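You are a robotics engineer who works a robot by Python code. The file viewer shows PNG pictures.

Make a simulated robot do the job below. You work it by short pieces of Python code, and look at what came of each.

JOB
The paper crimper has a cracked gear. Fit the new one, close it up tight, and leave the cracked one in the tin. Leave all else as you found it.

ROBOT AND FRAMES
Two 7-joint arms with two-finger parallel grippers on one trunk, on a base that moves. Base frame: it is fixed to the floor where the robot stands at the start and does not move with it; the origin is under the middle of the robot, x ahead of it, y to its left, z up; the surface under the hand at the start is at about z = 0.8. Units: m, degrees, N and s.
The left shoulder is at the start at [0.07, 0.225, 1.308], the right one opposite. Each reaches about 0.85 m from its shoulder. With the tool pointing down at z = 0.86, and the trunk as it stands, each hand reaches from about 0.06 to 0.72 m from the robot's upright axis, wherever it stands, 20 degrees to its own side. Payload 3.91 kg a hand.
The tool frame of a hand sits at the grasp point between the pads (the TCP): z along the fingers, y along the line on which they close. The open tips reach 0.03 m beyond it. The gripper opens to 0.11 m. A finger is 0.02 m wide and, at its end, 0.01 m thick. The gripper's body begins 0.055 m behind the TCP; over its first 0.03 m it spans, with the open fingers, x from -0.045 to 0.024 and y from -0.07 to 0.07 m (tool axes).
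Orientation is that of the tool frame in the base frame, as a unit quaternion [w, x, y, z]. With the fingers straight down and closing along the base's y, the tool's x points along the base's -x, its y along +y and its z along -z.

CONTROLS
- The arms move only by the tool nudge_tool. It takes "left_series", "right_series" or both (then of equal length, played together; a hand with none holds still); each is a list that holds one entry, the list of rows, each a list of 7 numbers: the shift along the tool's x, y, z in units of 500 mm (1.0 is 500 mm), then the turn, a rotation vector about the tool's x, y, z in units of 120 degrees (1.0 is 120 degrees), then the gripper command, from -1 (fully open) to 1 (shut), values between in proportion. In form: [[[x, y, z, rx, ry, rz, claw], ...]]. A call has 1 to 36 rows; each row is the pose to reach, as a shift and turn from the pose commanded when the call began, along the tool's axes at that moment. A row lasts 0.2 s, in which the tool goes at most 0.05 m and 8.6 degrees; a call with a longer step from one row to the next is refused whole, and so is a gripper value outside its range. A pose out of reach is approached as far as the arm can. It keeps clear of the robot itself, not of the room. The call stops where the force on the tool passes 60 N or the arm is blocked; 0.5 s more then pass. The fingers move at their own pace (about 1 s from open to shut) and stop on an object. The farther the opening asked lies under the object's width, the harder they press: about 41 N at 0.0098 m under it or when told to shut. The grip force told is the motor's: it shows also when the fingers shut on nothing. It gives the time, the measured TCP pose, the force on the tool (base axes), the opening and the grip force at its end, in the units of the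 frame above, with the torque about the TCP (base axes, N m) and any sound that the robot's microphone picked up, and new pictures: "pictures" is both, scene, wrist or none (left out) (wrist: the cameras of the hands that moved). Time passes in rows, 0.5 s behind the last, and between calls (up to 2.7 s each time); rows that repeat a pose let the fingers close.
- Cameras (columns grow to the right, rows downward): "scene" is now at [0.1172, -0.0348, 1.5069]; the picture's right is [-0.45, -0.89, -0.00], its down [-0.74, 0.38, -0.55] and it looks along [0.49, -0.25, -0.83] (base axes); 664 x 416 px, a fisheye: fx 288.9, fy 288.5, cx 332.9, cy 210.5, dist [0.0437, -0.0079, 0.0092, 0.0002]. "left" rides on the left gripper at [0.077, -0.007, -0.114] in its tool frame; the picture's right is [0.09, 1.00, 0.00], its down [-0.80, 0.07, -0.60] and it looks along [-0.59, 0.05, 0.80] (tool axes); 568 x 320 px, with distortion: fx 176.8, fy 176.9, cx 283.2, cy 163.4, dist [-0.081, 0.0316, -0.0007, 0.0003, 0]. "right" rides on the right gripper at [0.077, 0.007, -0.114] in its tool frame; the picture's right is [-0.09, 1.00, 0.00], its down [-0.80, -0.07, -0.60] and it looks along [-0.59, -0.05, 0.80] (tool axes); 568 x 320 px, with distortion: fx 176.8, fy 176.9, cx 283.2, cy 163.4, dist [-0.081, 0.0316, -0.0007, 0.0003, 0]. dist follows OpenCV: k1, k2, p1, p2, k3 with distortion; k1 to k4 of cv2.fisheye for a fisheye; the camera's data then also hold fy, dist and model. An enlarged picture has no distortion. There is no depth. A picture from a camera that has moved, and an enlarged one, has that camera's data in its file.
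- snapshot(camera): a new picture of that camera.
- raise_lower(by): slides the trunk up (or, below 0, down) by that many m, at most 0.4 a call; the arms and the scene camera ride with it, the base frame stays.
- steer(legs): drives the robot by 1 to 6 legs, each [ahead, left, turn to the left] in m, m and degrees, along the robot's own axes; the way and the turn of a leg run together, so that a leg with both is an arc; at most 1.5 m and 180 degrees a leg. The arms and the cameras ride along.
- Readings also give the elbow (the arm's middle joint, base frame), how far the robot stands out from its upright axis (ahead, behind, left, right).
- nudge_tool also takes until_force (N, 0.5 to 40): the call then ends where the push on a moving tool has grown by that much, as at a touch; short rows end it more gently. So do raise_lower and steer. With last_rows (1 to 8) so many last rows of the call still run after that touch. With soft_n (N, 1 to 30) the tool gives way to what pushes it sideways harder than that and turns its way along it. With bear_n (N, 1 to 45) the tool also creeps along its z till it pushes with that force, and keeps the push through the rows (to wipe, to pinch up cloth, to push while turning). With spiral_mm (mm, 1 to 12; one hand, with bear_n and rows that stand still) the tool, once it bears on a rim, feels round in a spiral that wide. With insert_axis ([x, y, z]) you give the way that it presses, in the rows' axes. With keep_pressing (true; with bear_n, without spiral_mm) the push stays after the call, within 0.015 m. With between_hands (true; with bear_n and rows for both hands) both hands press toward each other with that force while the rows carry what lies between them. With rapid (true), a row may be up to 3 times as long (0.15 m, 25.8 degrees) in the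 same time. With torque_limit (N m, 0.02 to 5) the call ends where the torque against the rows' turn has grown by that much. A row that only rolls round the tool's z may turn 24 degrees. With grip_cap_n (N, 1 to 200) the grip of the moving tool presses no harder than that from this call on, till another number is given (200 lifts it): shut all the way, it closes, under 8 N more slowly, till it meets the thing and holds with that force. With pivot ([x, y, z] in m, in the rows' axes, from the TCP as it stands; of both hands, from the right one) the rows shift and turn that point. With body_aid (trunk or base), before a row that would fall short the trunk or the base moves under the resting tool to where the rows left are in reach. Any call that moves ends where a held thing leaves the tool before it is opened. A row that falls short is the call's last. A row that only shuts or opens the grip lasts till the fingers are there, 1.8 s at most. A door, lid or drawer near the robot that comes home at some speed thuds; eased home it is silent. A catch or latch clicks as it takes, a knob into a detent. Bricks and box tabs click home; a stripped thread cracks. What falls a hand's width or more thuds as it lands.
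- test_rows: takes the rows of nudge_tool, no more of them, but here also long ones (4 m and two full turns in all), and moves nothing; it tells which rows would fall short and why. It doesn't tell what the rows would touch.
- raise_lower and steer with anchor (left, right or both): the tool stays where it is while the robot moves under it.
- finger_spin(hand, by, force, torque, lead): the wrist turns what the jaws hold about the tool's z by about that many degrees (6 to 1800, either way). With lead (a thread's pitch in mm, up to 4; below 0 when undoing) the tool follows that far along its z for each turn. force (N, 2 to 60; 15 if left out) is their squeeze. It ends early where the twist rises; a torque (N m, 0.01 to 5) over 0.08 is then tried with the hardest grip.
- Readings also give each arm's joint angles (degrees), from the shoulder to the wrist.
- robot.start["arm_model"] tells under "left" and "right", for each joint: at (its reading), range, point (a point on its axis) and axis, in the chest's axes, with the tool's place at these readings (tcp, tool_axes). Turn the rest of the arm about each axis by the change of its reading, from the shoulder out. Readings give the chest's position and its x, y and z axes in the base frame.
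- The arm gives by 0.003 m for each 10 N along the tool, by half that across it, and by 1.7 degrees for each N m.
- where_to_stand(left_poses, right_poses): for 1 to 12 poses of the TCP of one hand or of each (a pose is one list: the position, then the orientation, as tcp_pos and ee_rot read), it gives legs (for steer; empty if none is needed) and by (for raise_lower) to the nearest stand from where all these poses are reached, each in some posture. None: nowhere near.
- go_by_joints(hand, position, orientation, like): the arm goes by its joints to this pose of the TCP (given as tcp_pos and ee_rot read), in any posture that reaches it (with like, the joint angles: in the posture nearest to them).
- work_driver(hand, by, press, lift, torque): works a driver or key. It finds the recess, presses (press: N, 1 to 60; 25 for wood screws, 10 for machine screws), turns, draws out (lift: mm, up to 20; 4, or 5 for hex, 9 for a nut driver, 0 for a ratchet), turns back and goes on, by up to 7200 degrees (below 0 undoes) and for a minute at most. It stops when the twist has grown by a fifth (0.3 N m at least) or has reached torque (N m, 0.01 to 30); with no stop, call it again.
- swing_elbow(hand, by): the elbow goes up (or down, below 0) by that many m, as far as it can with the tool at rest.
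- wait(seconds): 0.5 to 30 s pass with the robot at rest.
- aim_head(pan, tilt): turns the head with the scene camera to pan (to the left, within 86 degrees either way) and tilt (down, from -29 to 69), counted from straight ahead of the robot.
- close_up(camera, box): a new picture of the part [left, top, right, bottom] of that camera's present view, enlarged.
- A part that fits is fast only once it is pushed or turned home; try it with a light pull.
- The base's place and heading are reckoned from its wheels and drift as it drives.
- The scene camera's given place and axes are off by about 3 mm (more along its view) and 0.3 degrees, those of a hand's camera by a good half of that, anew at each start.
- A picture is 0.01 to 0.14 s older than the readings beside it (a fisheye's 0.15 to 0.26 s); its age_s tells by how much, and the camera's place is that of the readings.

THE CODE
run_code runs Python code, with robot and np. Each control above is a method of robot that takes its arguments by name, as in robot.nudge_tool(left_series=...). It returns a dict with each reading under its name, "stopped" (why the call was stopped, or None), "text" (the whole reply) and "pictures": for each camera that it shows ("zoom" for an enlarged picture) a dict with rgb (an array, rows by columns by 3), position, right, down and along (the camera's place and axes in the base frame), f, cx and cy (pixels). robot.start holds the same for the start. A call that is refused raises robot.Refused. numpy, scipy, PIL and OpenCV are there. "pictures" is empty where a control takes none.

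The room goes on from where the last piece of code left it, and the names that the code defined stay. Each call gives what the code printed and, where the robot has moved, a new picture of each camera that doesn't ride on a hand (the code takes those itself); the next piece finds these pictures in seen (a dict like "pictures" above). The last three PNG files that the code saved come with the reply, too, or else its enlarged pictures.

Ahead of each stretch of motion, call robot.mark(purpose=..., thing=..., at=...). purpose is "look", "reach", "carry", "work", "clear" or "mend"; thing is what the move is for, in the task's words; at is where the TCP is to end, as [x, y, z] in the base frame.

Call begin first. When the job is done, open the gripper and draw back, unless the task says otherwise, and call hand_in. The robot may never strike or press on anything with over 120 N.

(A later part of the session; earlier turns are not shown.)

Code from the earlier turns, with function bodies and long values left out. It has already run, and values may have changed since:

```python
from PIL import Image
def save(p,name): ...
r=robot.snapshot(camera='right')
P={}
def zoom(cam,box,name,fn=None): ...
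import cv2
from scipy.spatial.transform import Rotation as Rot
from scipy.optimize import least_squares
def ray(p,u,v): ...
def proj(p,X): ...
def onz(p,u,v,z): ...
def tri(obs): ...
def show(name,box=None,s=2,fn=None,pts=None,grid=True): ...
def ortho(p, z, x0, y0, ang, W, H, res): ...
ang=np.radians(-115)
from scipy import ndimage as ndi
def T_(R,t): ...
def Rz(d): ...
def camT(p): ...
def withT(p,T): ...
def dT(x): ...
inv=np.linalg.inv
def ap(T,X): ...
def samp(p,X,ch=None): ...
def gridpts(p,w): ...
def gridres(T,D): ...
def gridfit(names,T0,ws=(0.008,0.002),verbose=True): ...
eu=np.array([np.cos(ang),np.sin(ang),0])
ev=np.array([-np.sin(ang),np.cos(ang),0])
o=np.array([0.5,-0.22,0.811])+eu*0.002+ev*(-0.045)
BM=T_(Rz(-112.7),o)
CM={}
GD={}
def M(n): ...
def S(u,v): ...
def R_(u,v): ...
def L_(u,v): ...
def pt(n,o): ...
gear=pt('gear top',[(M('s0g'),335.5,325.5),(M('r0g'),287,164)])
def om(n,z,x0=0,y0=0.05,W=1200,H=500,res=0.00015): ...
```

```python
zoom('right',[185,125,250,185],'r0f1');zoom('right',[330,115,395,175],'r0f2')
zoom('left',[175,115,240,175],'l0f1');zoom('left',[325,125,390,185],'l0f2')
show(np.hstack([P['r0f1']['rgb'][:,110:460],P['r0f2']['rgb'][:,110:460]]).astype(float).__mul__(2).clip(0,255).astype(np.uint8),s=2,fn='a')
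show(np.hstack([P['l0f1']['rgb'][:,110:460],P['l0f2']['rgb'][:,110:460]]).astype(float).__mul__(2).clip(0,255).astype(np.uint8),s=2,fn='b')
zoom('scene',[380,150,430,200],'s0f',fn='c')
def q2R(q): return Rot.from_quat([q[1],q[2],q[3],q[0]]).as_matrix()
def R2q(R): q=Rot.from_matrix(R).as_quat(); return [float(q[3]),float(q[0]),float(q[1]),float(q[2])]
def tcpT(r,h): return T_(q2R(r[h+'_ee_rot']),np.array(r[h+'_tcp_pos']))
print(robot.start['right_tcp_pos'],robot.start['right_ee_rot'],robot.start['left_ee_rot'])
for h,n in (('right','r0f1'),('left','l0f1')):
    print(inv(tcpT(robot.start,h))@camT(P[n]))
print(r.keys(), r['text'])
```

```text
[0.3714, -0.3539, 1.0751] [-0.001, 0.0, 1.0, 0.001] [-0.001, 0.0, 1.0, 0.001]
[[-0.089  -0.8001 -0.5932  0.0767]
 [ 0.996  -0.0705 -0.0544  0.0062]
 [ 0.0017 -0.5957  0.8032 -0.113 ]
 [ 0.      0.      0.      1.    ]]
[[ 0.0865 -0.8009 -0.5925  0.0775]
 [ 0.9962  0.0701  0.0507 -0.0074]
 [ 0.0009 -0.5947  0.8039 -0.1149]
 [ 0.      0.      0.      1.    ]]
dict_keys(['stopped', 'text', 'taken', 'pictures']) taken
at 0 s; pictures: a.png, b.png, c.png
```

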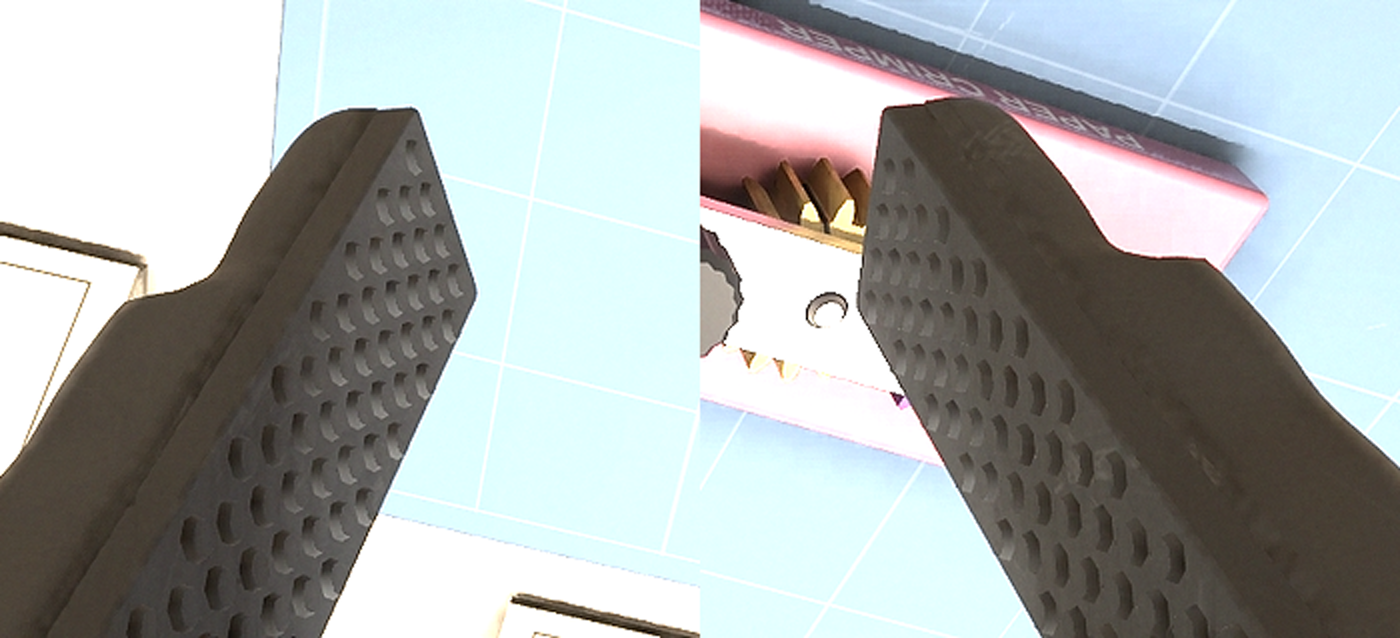

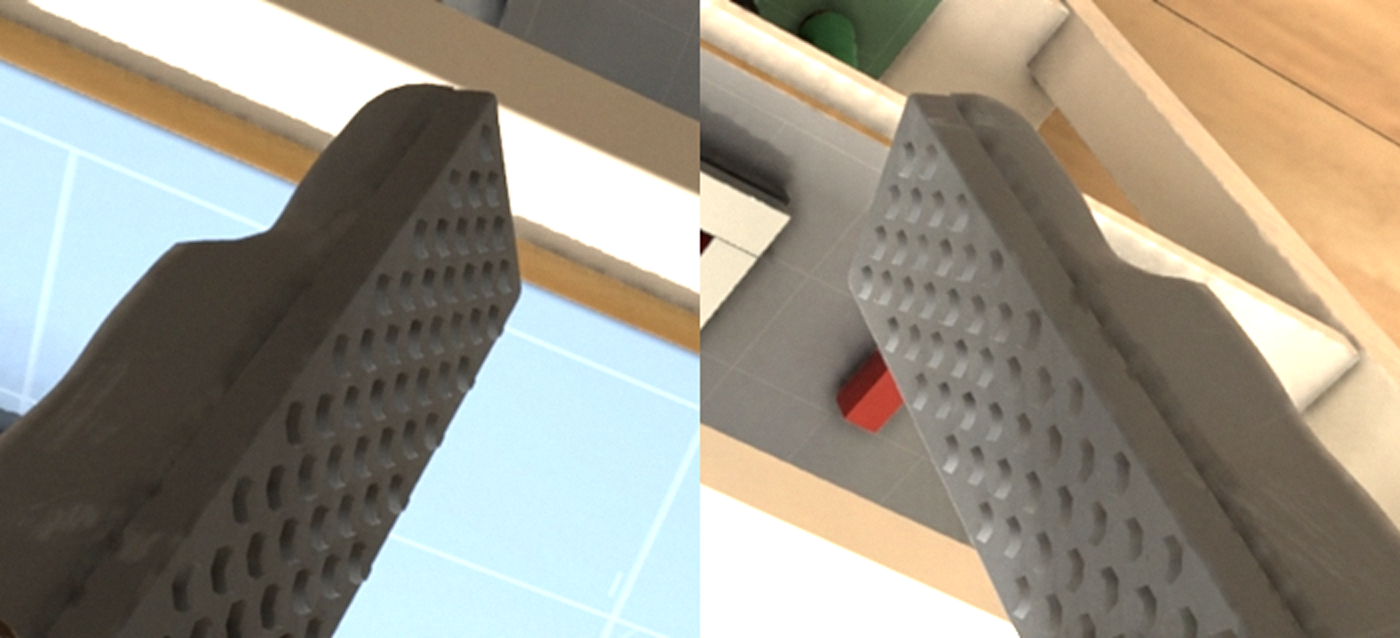

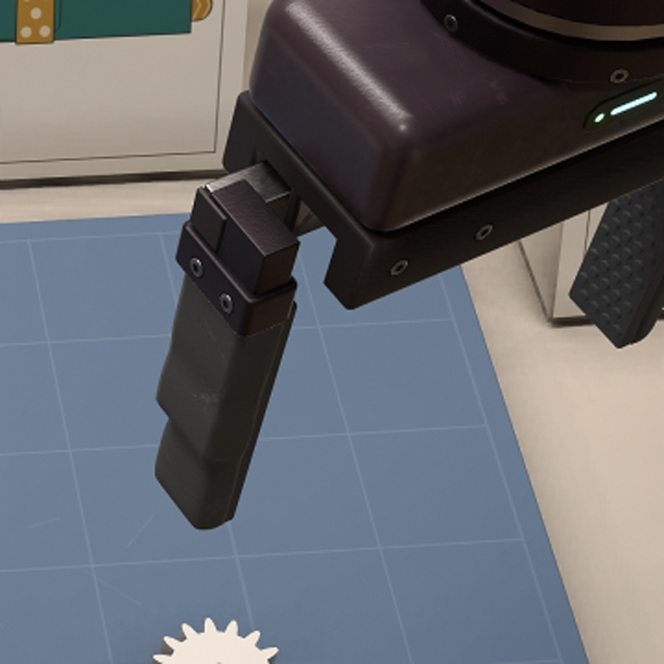

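```python
def F(n,u,v,second): return (n,(u-(700 if second else 0)+.5)/2-.5+110,(v+.5)/2-.5)
obsF={'right':[(F('r0f1',416,107,0),[.01,-.0551,.03]),(F('r0f1',477,293,0),[-.01,-.0551,.03]),(F('r0f2',883,108,1),[.01,.0551,.03]),(F('r0f2',858,307,1),[-.01,.0551,.03])],
'left':[(F('l0f1',496,92,0),[.01,-.055,.03]),(F('l0f1',523,291,0),[-.01,-.055,.03]),(F('l0f2',908,94,1),[.01,.055,.03]),(F('l0f2',847,285,1),[-.01,.055,.03])]}
TC0={h:inv(tcpT(robot.start,h))@camT(P[n]) for h,n in (('right','r0f1'),('left','l0f1'))}
for h in obsF:
    Rr=TC0[h][:3,:3]
    A=np.zeros((3,3));b=np.zeros(3);ds=[]
    for (n,u,v),X in obsF[h]:
        p=P[n];d=Rr@np.array([(u-p['cx'])/p['f'],(v-p['cy'])/p['f'],1]);d/=np.linalg.norm(d);ds.append(d)
        Mx=np.eye(3)-np.outer(d,d);A+=Mx;b+=Mx@np.array(X)
    c=np.linalg.solve(A,b);print(h,c*1000,TC0[h][:3,3]*1000)
    for d,(_,X) in zip(ds,obsF[h]): print('   ',(c+d*(0.03-c[2])/d[2])*1000)
BMh={'right':T_(Rz(-112.8),[0.4586,-0.1992,0.811]),'left':T_(Rz(-112.8),[0.4586,-0.1992,0.811])}
def tipM(x,y,z,psi=0,tilt=0):
    # TCP pose in mat frame for finger tip centre at x,y,z (mm)
    t=np.radians(tilt)
    R=Rz(psi)@np.array([[np.cos(t),0,np.sin(t)],[0,-1,0],[np.sin(t),0,-np.cos(t)]])
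    return T_(R,np.array([x,y,z])/1000-0.03*R[:,2])
def row(T0,T,g):
    D=inv(T0)@T
    return [float(a) for a in (*(D[:3,3]/0.5),*(np.degrees(Rot.from_matrix(D[:3,:3]).as_rotvec())/120),g)]
cmd={h:tcpT(robot.start,h) for h in ('left','right')}
def test(h,Ts):
    r=robot.test_rows(**{h+'_series':[[row(cmd[h],BMh[h]@T,-1) for T in Ts]]});print(h,r['text'])
test('left',[tipM(-70,50,80,0,35),tipM(-50,50,30,0,35),tipM(-50,50,80,0,35),tipM(-230,-20,100,0,35)])
test('left',[tipM(-70,50,80,0,25),tipM(-50,50,30,0,25),tipM(-50,50,80,0,25),tipM(-230,-20,100,0,25)])
test('right',[tipM(60,50,100),tipM(60,50,52),tipM(120,0,7),tipM(20,50,22),tipM(20,50,100),tipM(-210,160,100),tipM(-210,160,8),tipM(180,40,4)])
zoom('scene',[232,163,286,209],'s0t');
Image.fromarray(om('s0L',0,-0.2,0.15,1000,1000,0.0003)).save('a.png')
```

```text
right [  77.3478    5.2578 -111.7827] [  76.7262    6.2262 -113.0345]
    [  9.4379 -55.206   30.    ]
    [ -9.6331 -55.1656  30.    ]
    [ 9.6448 55.0278 30.    ]
    [-9.4054 55.2686 30.    ]
left [  76.0604   -6.2949 -112.5253] [  77.5299   -7.3701 -114.8601]
    [  9.8289 -55.0182  30.    ]
    [ -9.0708 -54.9821  30.    ]
    [ 9.3923 55.0514 30.    ]
    [-10.1143  55.1933  30.    ]
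left left hand would fall short: row 1, 2, 3, 4 (row 1: the arm would meet the robot's body; short by 0.196 m and 63.0 degrees; another posture of the arm reaches the last pose; with body_aid the robot looks for a place from which the rows are in reach)
left left hand would fall short: row 1, 2, 3, 4 (row 1: the arm would meet the robot's body; short by 0.18 m and 55.0 degrees; another posture of the arm reaches the last pose; with body_aid the robot looks for a place from which the rows are in reach)
right right hand would fall short: row 2, 3, 4, 5, 6, 7, 8 (row 2: joint 1, 2 at its end (1 is at the shoulder); short by 0.028 m and 0.0 degrees; another posture of the arm reaches the last pose; with body_aid the robot looks for a place from which the rows are in reach)
at 0 s; pictures: scene, s0t.png, a.png
```

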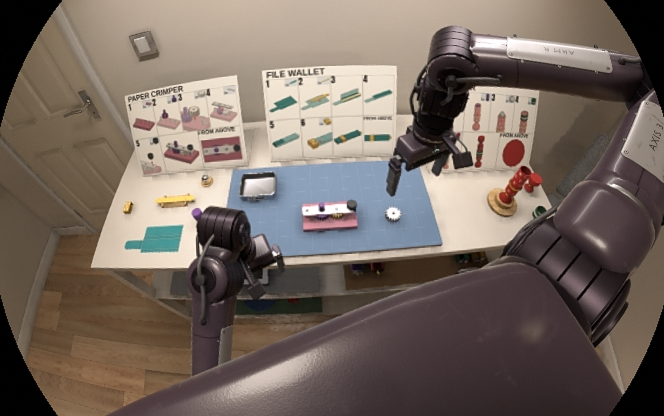

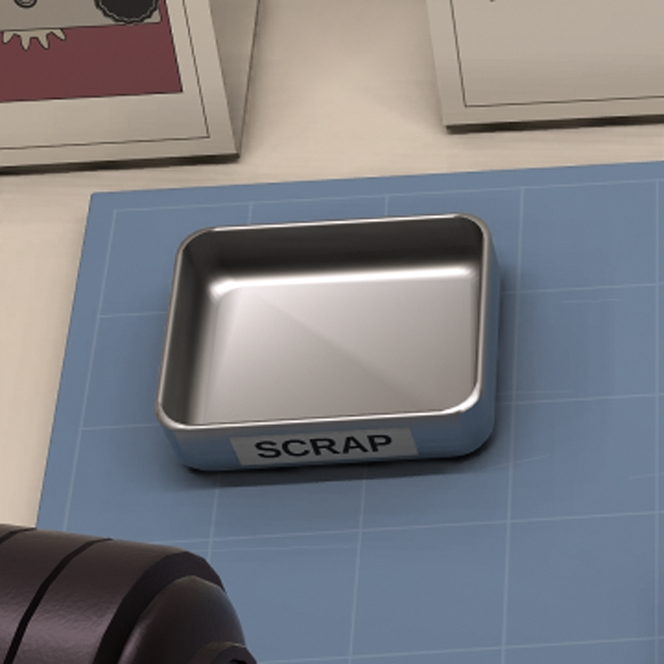

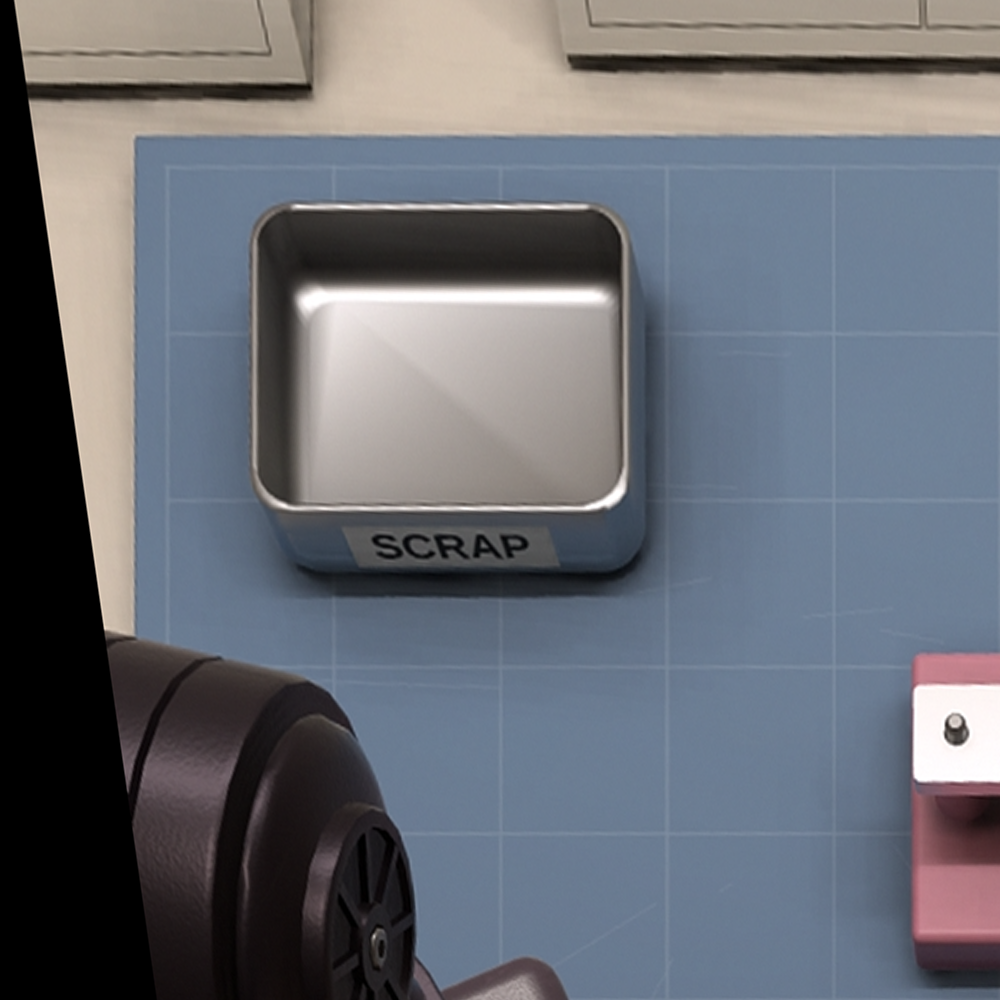

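```python
AM=robot.start['arm_model']
def fk(h,q):
    m=AM[h];T=np.eye(4);pts=[]
    for i in range(7):
        a=np.array(m['axis'][i]);a=a/np.linalg.norm(a);p=np.array(m['point'][i])
        pts.append(ap(T,p))
        R=Rot.from_rotvec(a*np.radians(q[i]-m['at'][i])).as_matrix()
        T=T@T_(R,p-R@p)
    U,_,Vt=np.linalg.svd(np.array(m['tool_axes']).T)
    return T@T_(U@Vt,m['tcp']),np.array(pts)
def chestT(r):
    U,_,Vt=np.linalg.svd(np.array(r['chest axes']).T);return T_(U@Vt,r['chest position'])
def ik(h,T,q0,w=1e-3):
    rg=np.array(AM[h]['range']);q0=np.clip(q0,rg[:,0]+.01,rg[:,1]-.01)
    def f(q):
        D=inv(T)@fk(h,q)[0];return np.r_[D[:3,3]*1000,np.degrees(Rot.from_matrix(D[:3,:3]).as_rotvec())*3,w*(q-q0)*10]
    r=least_squares(f,q0,bounds=(rg[:,0],rg[:,1]),max_nfev=60);return r.x,np.linalg.norm(r.fun[:6])
def pl(T): return [float(a) for a in T[:3,3]]+R2q(T[:3,:3])
Lp=[tipM(-70,50,80,0,35),tipM(-50,50,30,0,35),tipM(-50,50,80,0,35),tipM(-230,-20,100,0,35)]
Rp=[tipM(60,50,100),tipM(60,50,52),tipM(120,0,7),tipM(20,50,22),tipM(20,50,100),tipM(-205,165,60),tipM(-205,165,8),tipM(180,40,4)]
print(robot.where_to_stand(left_poses=[pl(BMh['left']@T) for T in Lp],right_poses=[pl(BMh['left']@T) for T in Rp])['text'])
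C0=chestT(robot.start)
for (fw,hd,dz) in ((0,0,0),(0.0,-22.8,0),(0.06,-22.8,0),(0.06,-22.8,-0.08)):
    C=T_(Rz(hd),Rz(-22.8)@np.array([fw,0,dz]))@C0;print('stand',fw,hd,dz)
    for h,Ps in (('left',Lp),('right',Rp)):
        q=np.array(robot.start[h+'_joint angles'])
        for T in Ps:
            q,e=ik(h,inv(C)@BMh[h]@T,q);print(' ',h,q.round(0),round(e,1),'elbow mat',ap(inv(BMh[h])@C,fk(h,q)[1][3]).round(2))
```

```text
legs: [[0.15, 0.0, 0.0]]
by: -0.1
stand 0 0 0
  left [ 49. -23.  11.  27. -56. -77. 133.] 0.0 elbow mat [-0.22 -0.28  0.33]
  left [ 51. -23.   8.  14. -39. -67. 118.] 0.0 elbow mat [-0.22 -0.27  0.34]
  left [ 51. -23.   7.  23. -57. -72. 137.] 0.0 elbow mat [-0.22 -0.27  0.34]
  left [  48.  -23.   54.   43.  -79. -115.  130.] 15.9 elbow mat [-0.23 -0.28  0.32]
  right [-63. 147.  26.  99. -39.  16.  83.] 0.0 elbow mat [ 0.23 -0.07  0.6 ]
  right [-66. 147.  21.  99. -29.  11.  83.] 18.2 elbow mat [ 0.23 -0.07  0.59]
  right [-66. 147.   8. 106. -17.   4.  84.] 20.2 elbow mat [ 0.23 -0.07  0.58]
  right [-66. 147.  20. 102. -23.   7.  85.] 54.6 elbow mat [ 0.23 -0.07  0.59]
  right [-66. 147.  33.  98. -42.  14.  84.] 9.2 elbow mat [ 0.22 -0.07  0.59]
  right [-66. 147.  36.  94. -20.   8.  87.] 181.2 elbow mat [ 0.22 -0.07  0.59]
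  right [-66. 147.  32.  96. -16.   6.  87.] 211.1 elbow mat [ 0.22 -0.07  0.59]
  right [-66. 147.  -1.  99. -11.   9.  79.] 17.6 elbow mat [ 0.23 -0.07  0.58]
stand 0.0 -22.8 0
  left [  27.  -23.   15.   75.   39. -103.   48.] 0.0 elbow mat [-0.12 -0.29  0.26]
  left [ 37. -23.  20.  55.  66. -94.  20.] 13.1 elbow mat [-0.12 -0.25  0.29]
  left [  32.  -21.    8.   65.   71. -103.   23.] 0.0 elbow mat [-0.13 -0.26  0.27]
  left [  21.  -22.   39.   96.    0. -115.   61.] 12.8 elbow mat [-0.13 -0.31  0.24]
  right [-66. 147.  42. 104. -31.   7.  70.] 100.6 elbow mat [ 0.37 -0.19  0.59]
  right [-66. 147.  36. 106. -24.   5.  69.] 125.4 elbow mat [ 0.37 -0.19  0.59]
  right [-66. 147.  27. 108. -21.   2.  68.] 108.0 elbow mat [ 0.37 -0.19  0.59]
  right [-66. 147.  35. 108. -20.   3.  70.] 163.8 elbow mat [ 0.37 -0.19  0.59]
  right [-66. 147.  43. 106. -29.   6.  72.] 121.4 elbow mat [ 0.37 -0.19  0.59]
  right [-66. 147.  47. 107. -16.   2.  75.] 323.0 elbow mat [ 0.37 -0.19  0.59]
  right [-66. 147.  44. 108. -14.   1.  74.] 349.7 elbow mat [ 0.37 -0.19  0.59]
  right [-66. 147.  23. 102. -19.   6.  64.] 100.6 elbow mat [ 0.38 -0.19  0.59]
stand 0.06 -22.8 0
  left [  14.  -23.    8.   90.   40. -107.   49.] 0.0 elbow mat [-0.12 -0.29  0.23]
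  left [  22.  -23.    8.   71.   82. -101.    9.] 0.0 elbow mat [-0.12 -0.25  0.25]
  left [  19.  -14.   -7.   81.   78. -114.   25.] 0.0 elbow mat [-0.16 -0.26  0.23]
  left [   8.  -23.   31.  109.   13. -115.   50.] 23.0 elbow mat [-0.12 -0.32  0.22]
  right [-66. 147.  42. 110. -34.   5.  74.] 80.6 elbow mat [ 0.37 -0.13  0.59]
  right [-66. 147.  35. 111. -26.   2.  72.] 105.5 elbow mat [ 0.37 -0.13  0.59]
  right [-66. 147.  25. 114. -21.  -1.  70.] 91.4 elbow mat [ 0.38 -0.13  0.59]
  right [-66. 147.  34. 113. -21.   1.  73.] 144.9 elbow mat [ 0.37 -0.13  0.59]
  right [-66. 147.  44. 112. -32.   4.  75.] 102.3 elbow mat [ 0.37 -0.13  0.59]
  right [-66. 147.  47. 111. -16.   2.  77.] 300.3 elbow mat [ 0.37 -0.13  0.59]
  right [-66. 147.  44. 111. -14.   1.  76.] 327.4 elbow mat [ 0.37 -0.13  0.59]
  right [-66. 147.  22. 107. -21.   3.  65.] 79.2 elbow mat [ 0.38 -0.13  0.59]
stand 0.06 -22.8 -0.08
  left [  14.  -23.    5.  101.   26. -115.   67.] 5.4 elbow mat [-0.12 -0.28  0.16]
  left [  13.  -23.    3.   94.   38. -109.   56.] 0.0 elbow mat [-0.11 -0.29  0.15]
  left [  14.  -23.    2.  100.   29. -115.   67.] 1.1 elbow mat [-0.11 -0.28  0.16]
  left [   4.  -23.   23.  123.   15. -115.   57.] 55.0 elbow mat [-0.12 -0.33  0.14]
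  right [-66. 147.  56. 108. -51.  11.  75.] 52.0 elbow mat [ 0.37 -0.13  0.51]
  right [-66. 147.  48. 110. -41.   7.  74.] 67.3 elbow mat [ 0.37 -0.13  0.51]
  right [-66. 147.  38. 114. -38.   3.  74.] 43.3 elbow mat [ 0.37 -0.13  0.51]
  right [-66. 147.  44. 112. -32.   4.  75.] 101.4 elbow mat [ 0.37 -0.13  0.51]
  right [-66. 147.  57. 110. -46.   9.  77.] 73.0 elbow mat [ 0.37 -0.13  0.51]
  right [-66. 147.  54. 109. -20.   4.  79.] 264.8 elbow mat [ 0.37 -0.13  0.51]
  right [-66. 147.  50. 110. -18.   2.  77.] 286.9 elbow mat [ 0.37 -0.13  0.51]
  right [-66. 147.  34. 105. -38.   8.  67.] 29.4 elbow mat [ 0.37 -0.13  0.51]
at 0 s; pictures: scene
```

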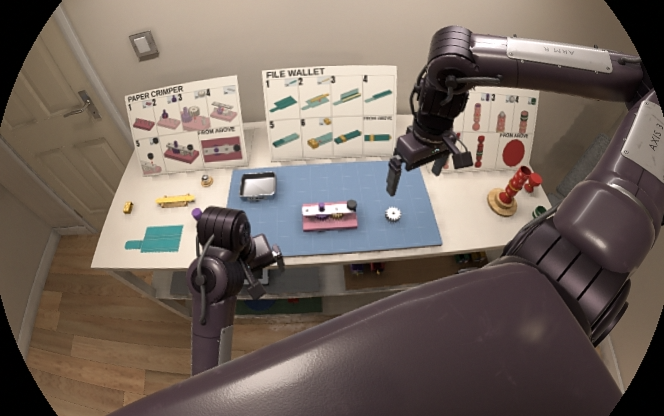

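```python
def ikgood(h,T,q0):
    rg=np.array(AM[h]['range']);mid=np.array([40,40,0,75,0,0,0]);half=np.array([100,45,130,65,80,75,170])
    def f(q):
        D=inv(T)@fk(h,q)[0];return np.r_[D[:3,3]*1000,np.degrees(Rot.from_matrix(D[:3,:3]).as_rotvec())*3,((q-mid)/half)**3]
    r=least_squares(f,np.clip(q0,rg[:,0]+.1,rg[:,1]-.1),bounds=(rg[:,0],rg[:,1]),max_nfev=150);return r.x,np.linalg.norm(r.fun[:6]),np.linalg.norm(r.fun[6:])
import time
t0=time.time()
for (fw,hd,dz) in ((0.07,-22.8,0),(0.07,-22.8,-0.06),(0.07,-12,0)):
    C=T_(Rz(hd),Rz(-22.8)@np.array([fw,0,dz]))@C0;print('stand',fw,hd,dz)
    for h,Ps in (('left',Lp[1:]),('right',[Rp[i] for i in (0,1,3,5,7)])):
        q=np.array([50,40,-70,80,40,0,0.]) 
        for T in Ps:
            q,e,c=ikgood(h,inv(C)@BMh[h]@T,q);print(' ',h,q.round(0),round(e,1),round(c,2),'elbow mat',ap(inv(BMh[h])@C,fk(h,q)[1][3]).round(2))
print(time.time()-t0)
```

```text
stand 0.07 -22.8 0
  left [  63.   38.  -93.   84.  -44.    8. -140.] 0.0 0.69 elbow mat [-0.4  -0.14  0.39]
  left [  68.   42.  -92.   91.  -48.    8. -135.] 0.0 0.65 elbow mat [-0.42 -0.14  0.41]
  left [  60.   73.  -83.  104.  -54.   17. -151.] 0.0 0.9 elbow mat [-0.51 -0.27  0.45]
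  right [  92.   19. -113.   88.  -68.    3.   69.] 0.0 0.91 elbow mat [ 0.3  -0.07  0.5 ]
  right [  83.   18. -110.   82.  -67.   -3.   64.] 0.0 0.86 elbow mat [ 0.29 -0.07  0.46]
  right [  77.   11. -106.   72.  -68.   -7.   62.] 0.0 0.87 elbow mat [ 0.26 -0.07  0.42]
  right [ 53. -23. -37.  29. -39. -64. -11.] 54.8 2.84 elbow mat [ 0.09 -0.13  0.35]
  right [  5.   1.  -9.  92.  14. -97. -95.] 0.1 2.26 elbow mat [ 0.22 -0.32  0.2 ]
stand 0.07 -22.8 -0.06
  left [  69.   42.  -92.   92.  -49.    8. -134.] 0.0 0.64 elbow mat [-0.42 -0.14  0.35]
  left [  75.   44.  -92.   97.  -52.   10. -128.] 0.0 0.62 elbow mat [-0.43 -0.14  0.38]
  left [  66.   76.  -80.  110.  -61.   20. -146.] 0.0 0.98 elbow mat [-0.52 -0.28  0.41]
  right [ 102.   19. -115.   93.  -69.   11.   73.] 0.0 0.98 elbow mat [ 0.3  -0.08  0.49]
  right [  94.   19. -113.   89.  -68.    4.   70.] 0.0 0.93 elbow mat [ 0.3  -0.07  0.45]
  right [  88.   12. -111.   81.  -68.    1.   70.] 0.0 0.93 elbow mat [ 0.26 -0.06  0.42]
  right [  87.  -23. -116.   34.  -57.   17.   66.] 58.5 2.87 elbow mat [ 0.09 -0.09  0.42]
  right [  84.   39. -108.   93.  -68.   -6.   54.] 0.0 0.85 elbow mat [ 0.39 -0.12  0.41]
stand 0.07 -12 0
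  left [  68.   21.  -99.   72.  -45.   13. -141.] 0.0 0.75 elbow mat [-0.38 -0.16  0.39]
  left [  73.   24.  -98.   80.  -49.   13. -136.] 0.0 0.71 elbow mat [-0.39 -0.16  0.41]
  left [  75.   55.  -97.   96.  -54.   20. -150.] 0.0 0.86 elbow mat [-0.5  -0.27  0.45]
  right [  91.   36. -112.   99.  -69.   -2.   73.] 0.0 0.92 elbow mat [ 0.31 -0.04  0.5 ]
  right [  82.   35. -108.   93.  -68.   -8.   69.] 0.0 0.84 elbow mat [ 0.31 -0.04  0.46]
  right [  77.   27. -106.   85.  -67.  -10.   69.] 0.0 0.8 elbow mat [ 0.27 -0.03  0.43]
  right [  84.  -23. -147.   28.  -42.   40.   86.] 26.9 3.14 elbow mat [ 0.03 -0.08  0.45]
  right [ 65.  54. -96.  95. -65. -16.  48.] 0.0 0.67 elbow mat [ 0.4  -0.11  0.42]
0.9601130485534668
at 0 s; pictures: none, as the robot has not moved
```

```python
zoom('left',[170,0,420,150],'l0b');zoom('right',[230,0,480,140],'r0b')
Image.fromarray(np.hstack([om('l0b',-0.811+0.2,0,-0.3,600,600,0.002),om('r0b',-0.811+0.2,0,-0.3,600,600,0.002)])).save('a.png')
```

```text
at 0 s; pictures: l0b.png, r0b.png, a.png
```

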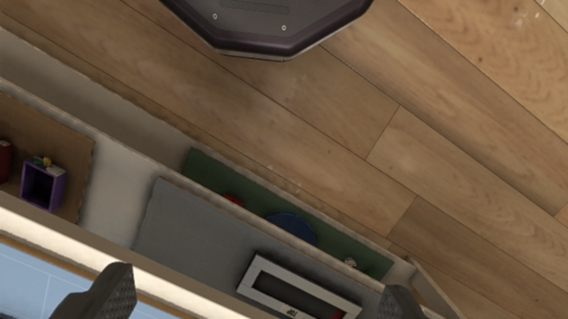

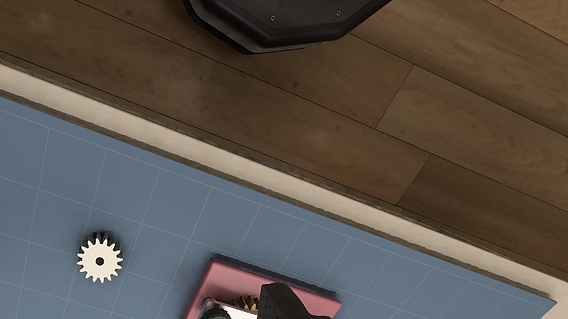

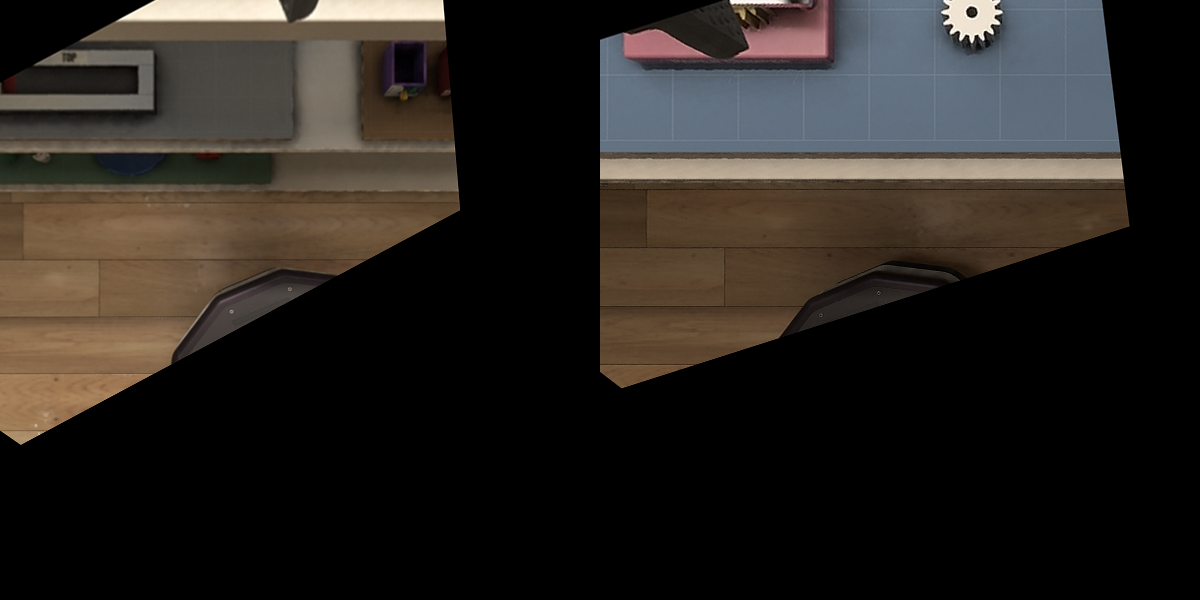

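```python
Lp=[tipM(-50,50,30,0,35),tipM(-50,50,75,0,35),tipM(-250,-60,110,0,35)]
Rp=[tipM(60,50,100),tipM(60,50,52),tipM(20,50,22),tipM(180,40,4),tipM(20,50,100),tipM(-195,165,60),tipM(-195,165,8)]
res=[]
for lf in (0,0.03,0.06,0.09):
  for hd in (0,-5,-10,-15,-22.8):
    for dz in (0,-0.06):
        fw=0.095
        C=T_(Rz(hd),Rz(-22.8)@np.array([fw,lf,dz]))@C0;out=[]
        for h,Ps,q in (('left',Lp,[68,21,-99,72,-45,13,-141.]),('right',Rp,[82,35,-108,93,-68,-8,69.])):
            for T in Ps:
                q,e,c=ikgood(h,inv(C)@BMh[h]@T,q);out.append((h,q,e,c))
        res.append((max(o[3]+o[2] for o in out),lf,hd,dz,out))
res.sort(key=lambda a:a[0])
for a in res[:25]: print(round(a[0],2),a[1:4])
for a in res:
    if a[1:4] in ((0.06,-5,0),(0.06,-10,0),(0.03,0,0)):
        print(a[:4])
        for o_ in a[4]: print('  ',o_[0],o_[1].round(0),round(o_[2],1))
```

```text
0.98 (0.09, -5, 0)
1.13 (0.06, 0, 0)
1.15 (0.03, 0, 0)
1.17 (0.06, -5, -0.06)
1.21 (0.03, 0, -0.06)
1.22 (0.09, -10, -0.06)
1.22 (0.09, -5, -0.06)
1.27 (0.06, 0, -0.06)
1.31 (0.06, -5, 0)
1.35 (0.09, 0, 0)
1.37 (0, 0, -0.06)
1.53 (0.03, -5, -0.06)
1.55 (0.09, -10, 0)
1.76 (0.06, -10, -0.06)
1.77 (0.09, 0, -0.06)
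1.98 (0, 0, 0)
2.07 (0.09, -15, -0.06)
2.24 (0.03, -5, 0)
2.5 (0, -5, -0.06)
2.55 (0.06, -10, 0)
2.8 (0.03, -10, -0.06)
2.93 (0.09, -15, 0)
3.16 (0.06, -15, -0.06)
6.83 (0, -5, 0)
7.95 (0.03, -10, 0)
(np.float64(1.145287854337238), 0.03, 0, 0)
   left [  68.    2. -101.   63.  -48.   14. -143.] 0.0
   left [  73.    5. -100.   70.  -50.   14. -137.] 0.0
   left [  77.   46. -100.  101.  -55.   18. -148.] 0.0
   right [  85.   63. -106.  116.  -73.  -11.   74.] 0.0
   right [  73.   61. -100.  110.  -69.  -16.   69.] 0.0
   right [  70.   52. -100.  104.  -67.  -18.   72.] 0.0
   right [  7.  74. -37. 107. -66. -24.  41.] 0.0
   right [  88.   55. -109.  114.  -72.   -9.   80.] 0.0
   right [  81.    5. -106.   46.  -71.    5.   65.] 0.0
   right [  72.    0. -100.   32.  -70.   -2.   55.] 0.0
(np.float64(1.306122499241746), 0.06, -5, 0)
   left [  66.    6.  -99.   67.  -47.   10. -140.] 0.0
   left [  71.    9.  -98.   74.  -49.   10. -134.] 0.0
   left [  73.   51.  -96.  107.  -54.   13. -144.] 0.0
   right [  86.   61. -107.  114.  -72.  -10.   70.] 0.0
   right [  75.   59. -101.  108.  -69.  -15.   65.] 0.0
   right [  71.   50. -101.  102.  -67.  -17.   67.] 0.0
   right [ 32.  74. -63. 104. -64. -20.  39.] 0.0
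   right [  89.   53. -109.  112.  -71.   -8.   76.] 0.0
   right [  80.    2. -106.   44.  -72.    4.   62.] 0.0
   right [  72.   -3. -100.   30.  -70.   -1.   52.] 0.1
(np.float64(2.5508263633389903), 0.06, -10, 0)
   left [  66.   14.  -98.   73.  -46.    7. -138.] 0.0
   left [  70.   16.  -97.   80.  -48.    7. -132.] 0.0
   left [  68.   59.  -91.  111.  -54.   11. -144.] 0.0
   right [  89.   52. -109.  110.  -71.   -7.   69.] 0.0
   right [  78.   51. -105.  104.  -68.  -13.   65.] 0.0
   right [  74.   43. -104.   98.  -67.  -15.   66.] 0.0
   right [ 54.  68. -85. 101. -63. -18.  41.] 0.0
   right [  90.   44. -111.  108.  -70.   -6.   75.] 0.0
   right [  81.  -10. -115.   32.  -70.   14.   60.] 0.1
   right [  78.  -16. -139.   28.  -53.   32.   73.] 0.2
at 0 s; pictures: none, as the robot has not moved
```

```python
LOG=[]
def brief(r,hs=('left','right')):
    global last
    last=r;LOG.append(r)
    print('t',r.get('clock'),'stopped:',r['stopped'])
    for h in hs:
        if h+'_tcp_pos' in r: print(' ',h,r[h+'_tcp_pos'],r[h+'_ee_rot'],'F',r[h+'_contact_force'],'T',r[h+'_ft_torque'],'w',r[h+'_grip_width'],r[h+'_grip_force'],'q',r.get(h+'_joint angles'))
    for k in r:
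        if k not in robot.start and k!='pictures': print('  ',k,r[k])
robot.mark(purpose='reach',thing='paper crimper',at=[0.467,-0.348,1.075])
r=robot.steer(legs=[[0.12,0.035,-4]]);brief(r);print(r['text'])
```

```text
t 2.0 stopped: None
  left [0.4986, 0.0258, 0.9492] [-0.001, 0.034, 0.999, 0.001] F [-0.3, 1.0, 0.0] T [-0.02, 0.0, 0.02] w 0.11 0.1 q [0.2, -2.4, -32.0, 113.2, -4.6, -114.6, 36.1]
  right [0.4665, -0.3476, 1.0734] [-0.002, 0.035, 0.999, 0.001] F [-0.4, 0.6, 0.7] T [-0.01, 0.01, 0.02] w 0.1102 0.1 q [-18.8, 115.3, 13.2, 124.9, -70.0, 15.3, 134.7]
clock: 2.0
left_tcp_pos: [0.4986, 0.0258, 0.9492]
left_ee_rot: [-0.001, 0.034, 0.999, 0.001]
left_contact_force: [-0.3, 1.0, 0.0]
left_ft_torque: [-0.02, 0.0, 0.02]
left_grip_width: 0.11
left_grip_force: 0.1
left_joint angles: [0.2, -2.4, -32.0, 113.2, -4.6, -114.6, 36.1]
left_elbow: [0.2246, 0.2264, 1.0099]
right_tcp_pos: [0.4665, -0.3476, 1.0734]
right_ee_rot: [-0.002, 0.035, 0.999, 0.001]
right_contact_force: [-0.4, 0.6, 0.7]
right_ft_torque: [-0.01, 0.01, 0.02]
right_grip_width: 0.1102
right_grip_force: 0.1
right_joint angles: [-18.8, 115.3, 13.2, 124.9, -70.0, 15.3, 134.7]
right_elbow: [0.2151, -0.472, 1.4274]
trunk travel left (down, up): [-0.803, 0.137]
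robot x, y, heading: [0.124, 0.0296, -3.8]
stands out: [0.427, 0.265, 0.285, 0.577]
chest position: [0.1266, 0.0284, 1.3081]
chest axes: [[0.9975, -0.07, -0.0031], [0.0701, 0.9975, 0.0016], [0.0029, -0.0018, 1.0]]
head pan, tilt: [-26.9, 56.2]
at 2 s; pictures: scene
```

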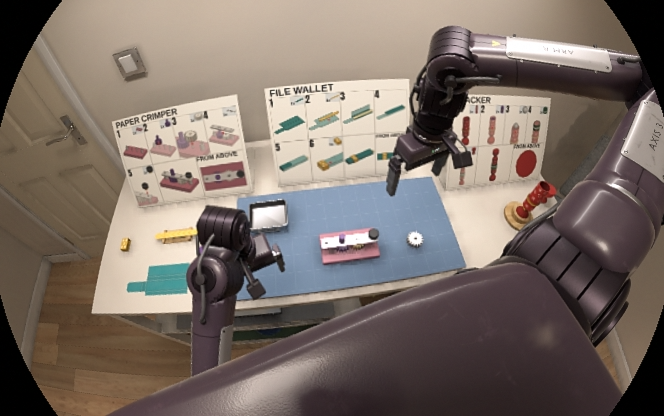

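```python
def rawpx(p,X):
    T=camT(p);c=ap(inv(T),np.atleast_2d(X))
    K=np.array([[p['f'],0,p['cx']],[0,p['fy'],p['cy']],[0,0,1]])
    if p['model']=='fisheye': return cv2.fisheye.projectPoints(c[None],np.zeros(3),np.zeros(3),K,np.array(p['dist']))[0][0]
    return cv2.projectPoints(c,np.zeros(3),np.zeros(3),K,np.array(p['dist']))[0][:,0]
def zq(cam,box,name):
    P[name]=robot.close_up(camera=cam,box=[float(b) for b in box])['pictures']['zoom']
BMc={'scene':camT(P['s0L'])@inv(CM['s0']),'right':camT(P['r0A'])@inv(CM['r0']),'left':camT(P['l0A'])@inv(CM['l0'])}
CAM={}
TC={'right':T_(TC0['right'][:3,:3],np.array([77.35,5.26,-111.8])/1000),'left':T_(TC0['left'][:3,:3],np.array([76.06,-6.29,-112.5])/1000)}
def tipof(T):
    x=T[:3,0];y=T[:3,1];z=T[:3,2]
    psi=np.degrees(np.arctan2(y[0],-y[1]));zz=Rz(-psi)@z
    return 'tip %s psi %.2f tilt %.2f roll %.2f'%(((T[:3,3]+0.03*z)*1000).round(2),psi,np.degrees(np.arctan2(zz[0],-zz[2])),np.degrees(np.arcsin(y[2])))
def look(cam,key,ws=(0.006,0.0015)):
    P[key+'_raw']=robot.snapshot(camera=cam)['pictures'][cam];CAM[key]=cam
    boxes=[[225,180,345,300],[345,175,465,290]] if cam=='scene' else [[200,0,370,95],[200,95,370,190],[30,0,230,110],[30,100,230,210],[340,0,540,110],[340,100,540,210]]
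    ns=[]
    for i,b in enumerate(boxes): zq(cam,b,f'{key}_{i}');ns.append(f'{key}_{i}')
    CM[key],GD[key]=gridfit(ns,inv(BMc[cam])@camT(P[ns[0]]),ws,verbose=False)
    e=np.median(abs(gridres(CM[key],GD[key])))*1000
    B=camT(P[ns[0]])@inv(CM[key]);BMc[cam]=B
    print(key,'n',len(GD[key]),'err %.3f'%e,'mat at',B[:3,3],Rot.from_matrix(B[:3,:3]).as_euler('zyx',degrees=True).round(2))
    if cam!='scene': print('   seen',tipof(CM[key]@inv(TC[cam])))
def aim(key,tag,X,size):
    cam=CAM[key];p=withT(P[key+'_raw'],CM[key]);X=np.array(X)/1000
    q=rawpx(p,X+np.array([[a,b,0] for a in(-1,1) for b in (-1,1)])*size/2000*0.8)
    H,W=p['rgb'].shape[:2]
    zq(cam,[max(q[:,0].min(),0),max(q[:,1].min(),0),min(q[:,0].max(),W),min(q[:,1].max(),H)],f'{key}_{tag}');return f'{key}_{tag}'
t0=time.time()
look('scene','s1',(0.012,0.003,0.0015));look('right','r1',(0.012,0.003,0.0015));look('left','l1',(0.012,0.003,0.0015))
print(time.time()-t0)
for h,k in (('right','r1'),('left','l1')): print((inv(tcpT(last,h))@camT(P[k+'_0']))[:3,3])
save(P['r1_raw'],'a.png');save(P['l1_raw'],'b.png')
```

```text
s1 n 393 err 0.035 mat at [ 0.461  -0.2051  0.8129] [-112.9    -0.32   -0.35]
r1 n 458 err 0.022 mat at [ 0.4561 -0.2004  0.8124] [-112.84   -0.03   -0.02]
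   seen tip [131.32  67.24 234.85] psi -71.14 tilt 0.22 roll 0.15
l1 n 194 err 0.026 mat at [ 0.4551 -0.2014  0.8117] [-113.23    0.07   -0.09]
   seen tip [-224.61  -50.56  109.9 ] psi -70.79 tilt 0.06 roll 0.20
15.257399797439575
[ 0.0769  0.0053 -0.1157]
[ 0.0772 -0.0069 -0.1145]
at 2 s; pictures: a.png, b.png
```

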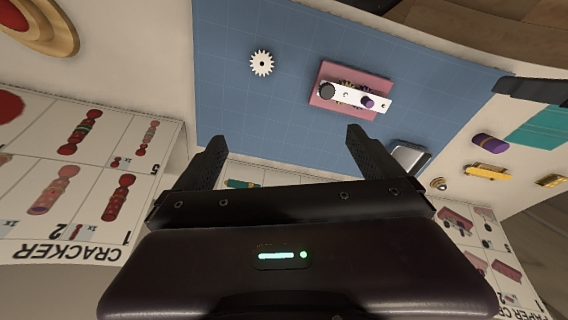

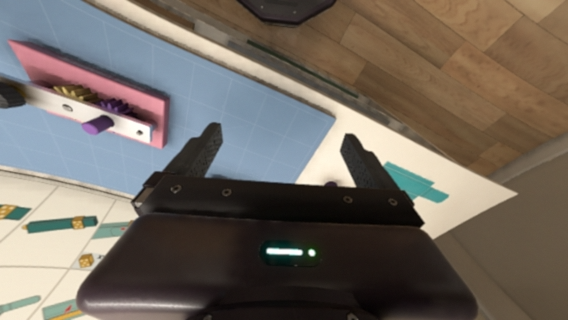

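```python
BM=T_(Rz(-112.95),[0.4558,-0.2010,0.8103]);BMh={'left':BM,'right':BM}
C=chestT(last)
pre={'left':tipM(-95,50.4,105,0,35),'right':tipM(62,50.4,125,0,0)}
qg={}
for h,q0 in (('left',[71,9,-98,74,-49,10,-134.]),('right',[86,61,-107,114,-72,-10,70.])):
    q1,e,c=ikgood(h,inv(C)@BM@pre[h],q0);qg[h]=q1;print(h,q1.round(0),e)
    q0=np.array(last[h+'_joint angles'])
    for s in np.linspace(0,1,9):
        T,pts=fk(h,q0+s*(q1-q0));T=inv(BM)@C@T
        print('  ',(T[:3,3]*1000).round(0),T[:3,2].round(2),'elbow',(ap(inv(BM)@C,pts[3])*1000).round(0),'wrist',(ap(inv(BM)@C,pts[5])*1000).round(0))
ims=[om(aim(k,'c',[0,50,45],130),0.045,H=400) for k in ('s1','r1','l1')]
Image.fromarray(np.vstack(ims)).save('a.png')
```

```text
left [  76.   13.  -99.   81.  -50.   12. -132.] 0.00358661907660483
   [-226.  -52.  141.] [ 0.  0. -1.] elbow [-303. -379.  199.] wrist [-226.  -53.  331.]
   [-183.   24.  168.] [-0.    0.34 -0.94] elbow [-326. -337.  205.] wrist [-182.  -40.  347.]
   [-126.   75.  198.] [ 0.1   0.58 -0.81] elbow [-348. -297.  218.] wrist [-145.  -34.  352.]
   [-68.  99. 217.] [ 0.26  0.68 -0.68] elbow [-370. -259.  239.] wrist [-118.  -31.  346.]
   [-21.  99. 217.] [ 0.45  0.66 -0.6 ] elbow [-391. -226.  266.] wrist [-106.  -27.  331.]
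   [  2.  86. 198.] [ 0.59  0.54 -0.6 ] elbow [-411. -197.  299.] wrist [-110.  -17.  312.]
   [ -7.  70. 168.] [ 0.65  0.37 -0.66] elbow [-428. -174.  337.] wrist [-131.    0.  294.]
   [-48.  57. 141.] [ 0.64  0.18 -0.75] elbow [-445. -158.  378.] wrist [-169.   23.  283.]
   [-112.   50.  130.] [ 0.57  0.   -0.82] elbow [-459. -148.  422.] wrist [-221.   51.  285.]
right [  91.   68. -107.  120.  -75.   -8.   69.] 0.008154522646312038
   [130.  65. 266.] [-0.  0. -1.] elbow [ 341. -112.  617.] wrist [130.  65. 456.]
   [160.  64. 255.] [-0.04  0.02 -1.  ] elbow [ 365. -138.  595.] wrist [167.  61. 444.]
   [169.  57. 234.] [-0.09  0.01 -1.  ] elbow [ 380. -154.  564.] wrist [186.  55. 424.]
   [159.  50. 211.] [-0.15 -0.01 -0.99] elbow [ 387. -156.  531.] wrist [187.  51. 399.]
   [135.  43. 189.] [-0.19 -0.03 -0.98] elbow [ 386. -146.  501.] wrist [171.  49. 375.]
   [105.  38. 172.] [-0.2  -0.05 -0.98] elbow [ 376. -126.  479.] wrist [144.  49. 358.]
   [ 78.  36. 161.] [-0.18 -0.07 -0.98] elbow [ 361. -100.  469.] wrist [112.  49. 347.]
   [ 62.  39. 155.] [-0.11 -0.05 -0.99] elbow [341. -72. 474.] wrist [ 83.  49. 344.]
   [ 62.  50. 155.] [-0.  0. -1.] elbow [320. -46. 493.] wrist [ 62.  50. 345.]
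at 2 s; pictures: a.png
```

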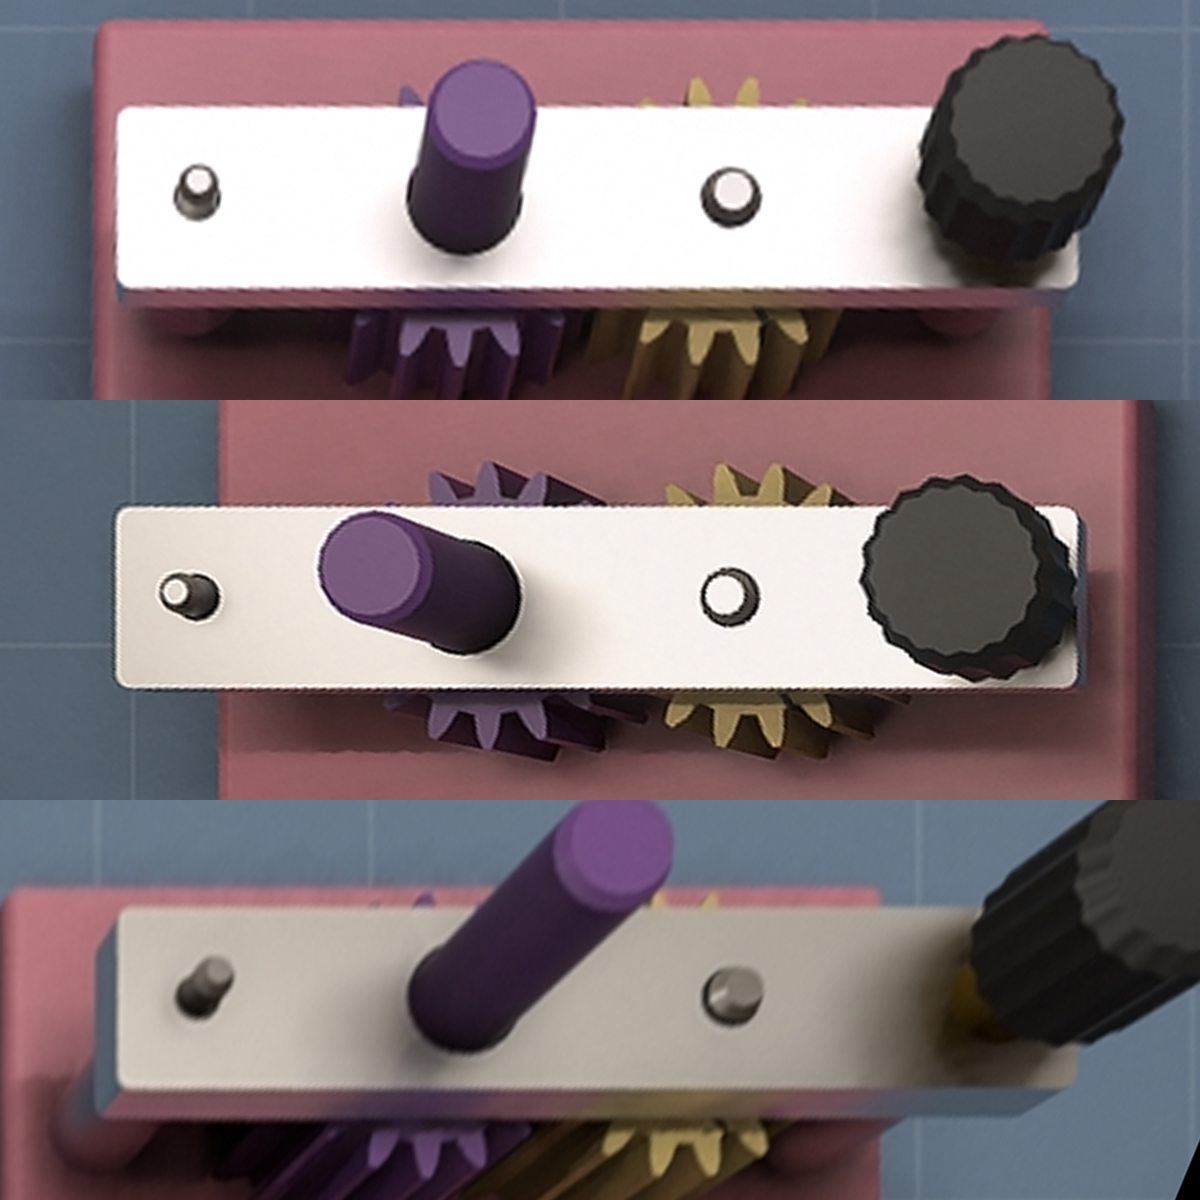

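```python
pre['left']=tipM(-115,50.4,80,0,40)
qg['left'],e,c=ikgood('left',inv(C)@BM@pre['left'],qg['left']);print(qg['left'].round(0),e)
GL=tipM(-50.5,50.4,31,0,40)
def at(T): return [round(float(a),4) for a in (BM@T)[:3,3]]
robot.mark(purpose='reach',thing="paper crimper's top bar",at=at(GL))
p_=pl(BM@pre['left'])
r=robot.go_by_joints(hand='left',position=p_[:3],orientation=p_[3:],like=[float(a) for a in qg['left']]);brief(r)
look('left','l2');save(P['l2_raw'],'a.png')
```

```text
[  71.   17.  -99.   79.  -46.   16. -138.] 0.003143480710029626
t 6.7 stopped: None
  left [0.5548, -0.0983, 0.9138] [-0.285, -0.52, 0.783, -0.189] F [-0.5, -0.3, 1.2] T [0.01, 0.0, 0.01] w 0.11 0.1 q [70.9, 17.7, -97.7, 79.7, -46.7, 14.6, -138.1]
  right [0.4665, -0.3475, 1.0734] [-0.001, 0.035, 0.999, 0.001] F [-0.2, 0.7, 0.7] T [-0.01, 0.03, 0.0] w 0.1102 0.1 q [-18.5, 115.1, 13.0, 125.1, -70.2, 15.2, 134.7]
l2 n 233 err 0.018 mat at [ 0.4551 -0.2025  0.8103] [-113.13   -0.08   -0.09]
   seen tip [-115.24   50.46   80.51] psi 0.27 tilt 39.88 roll 0.24
at 7 s; pictures: scene, a.png
```

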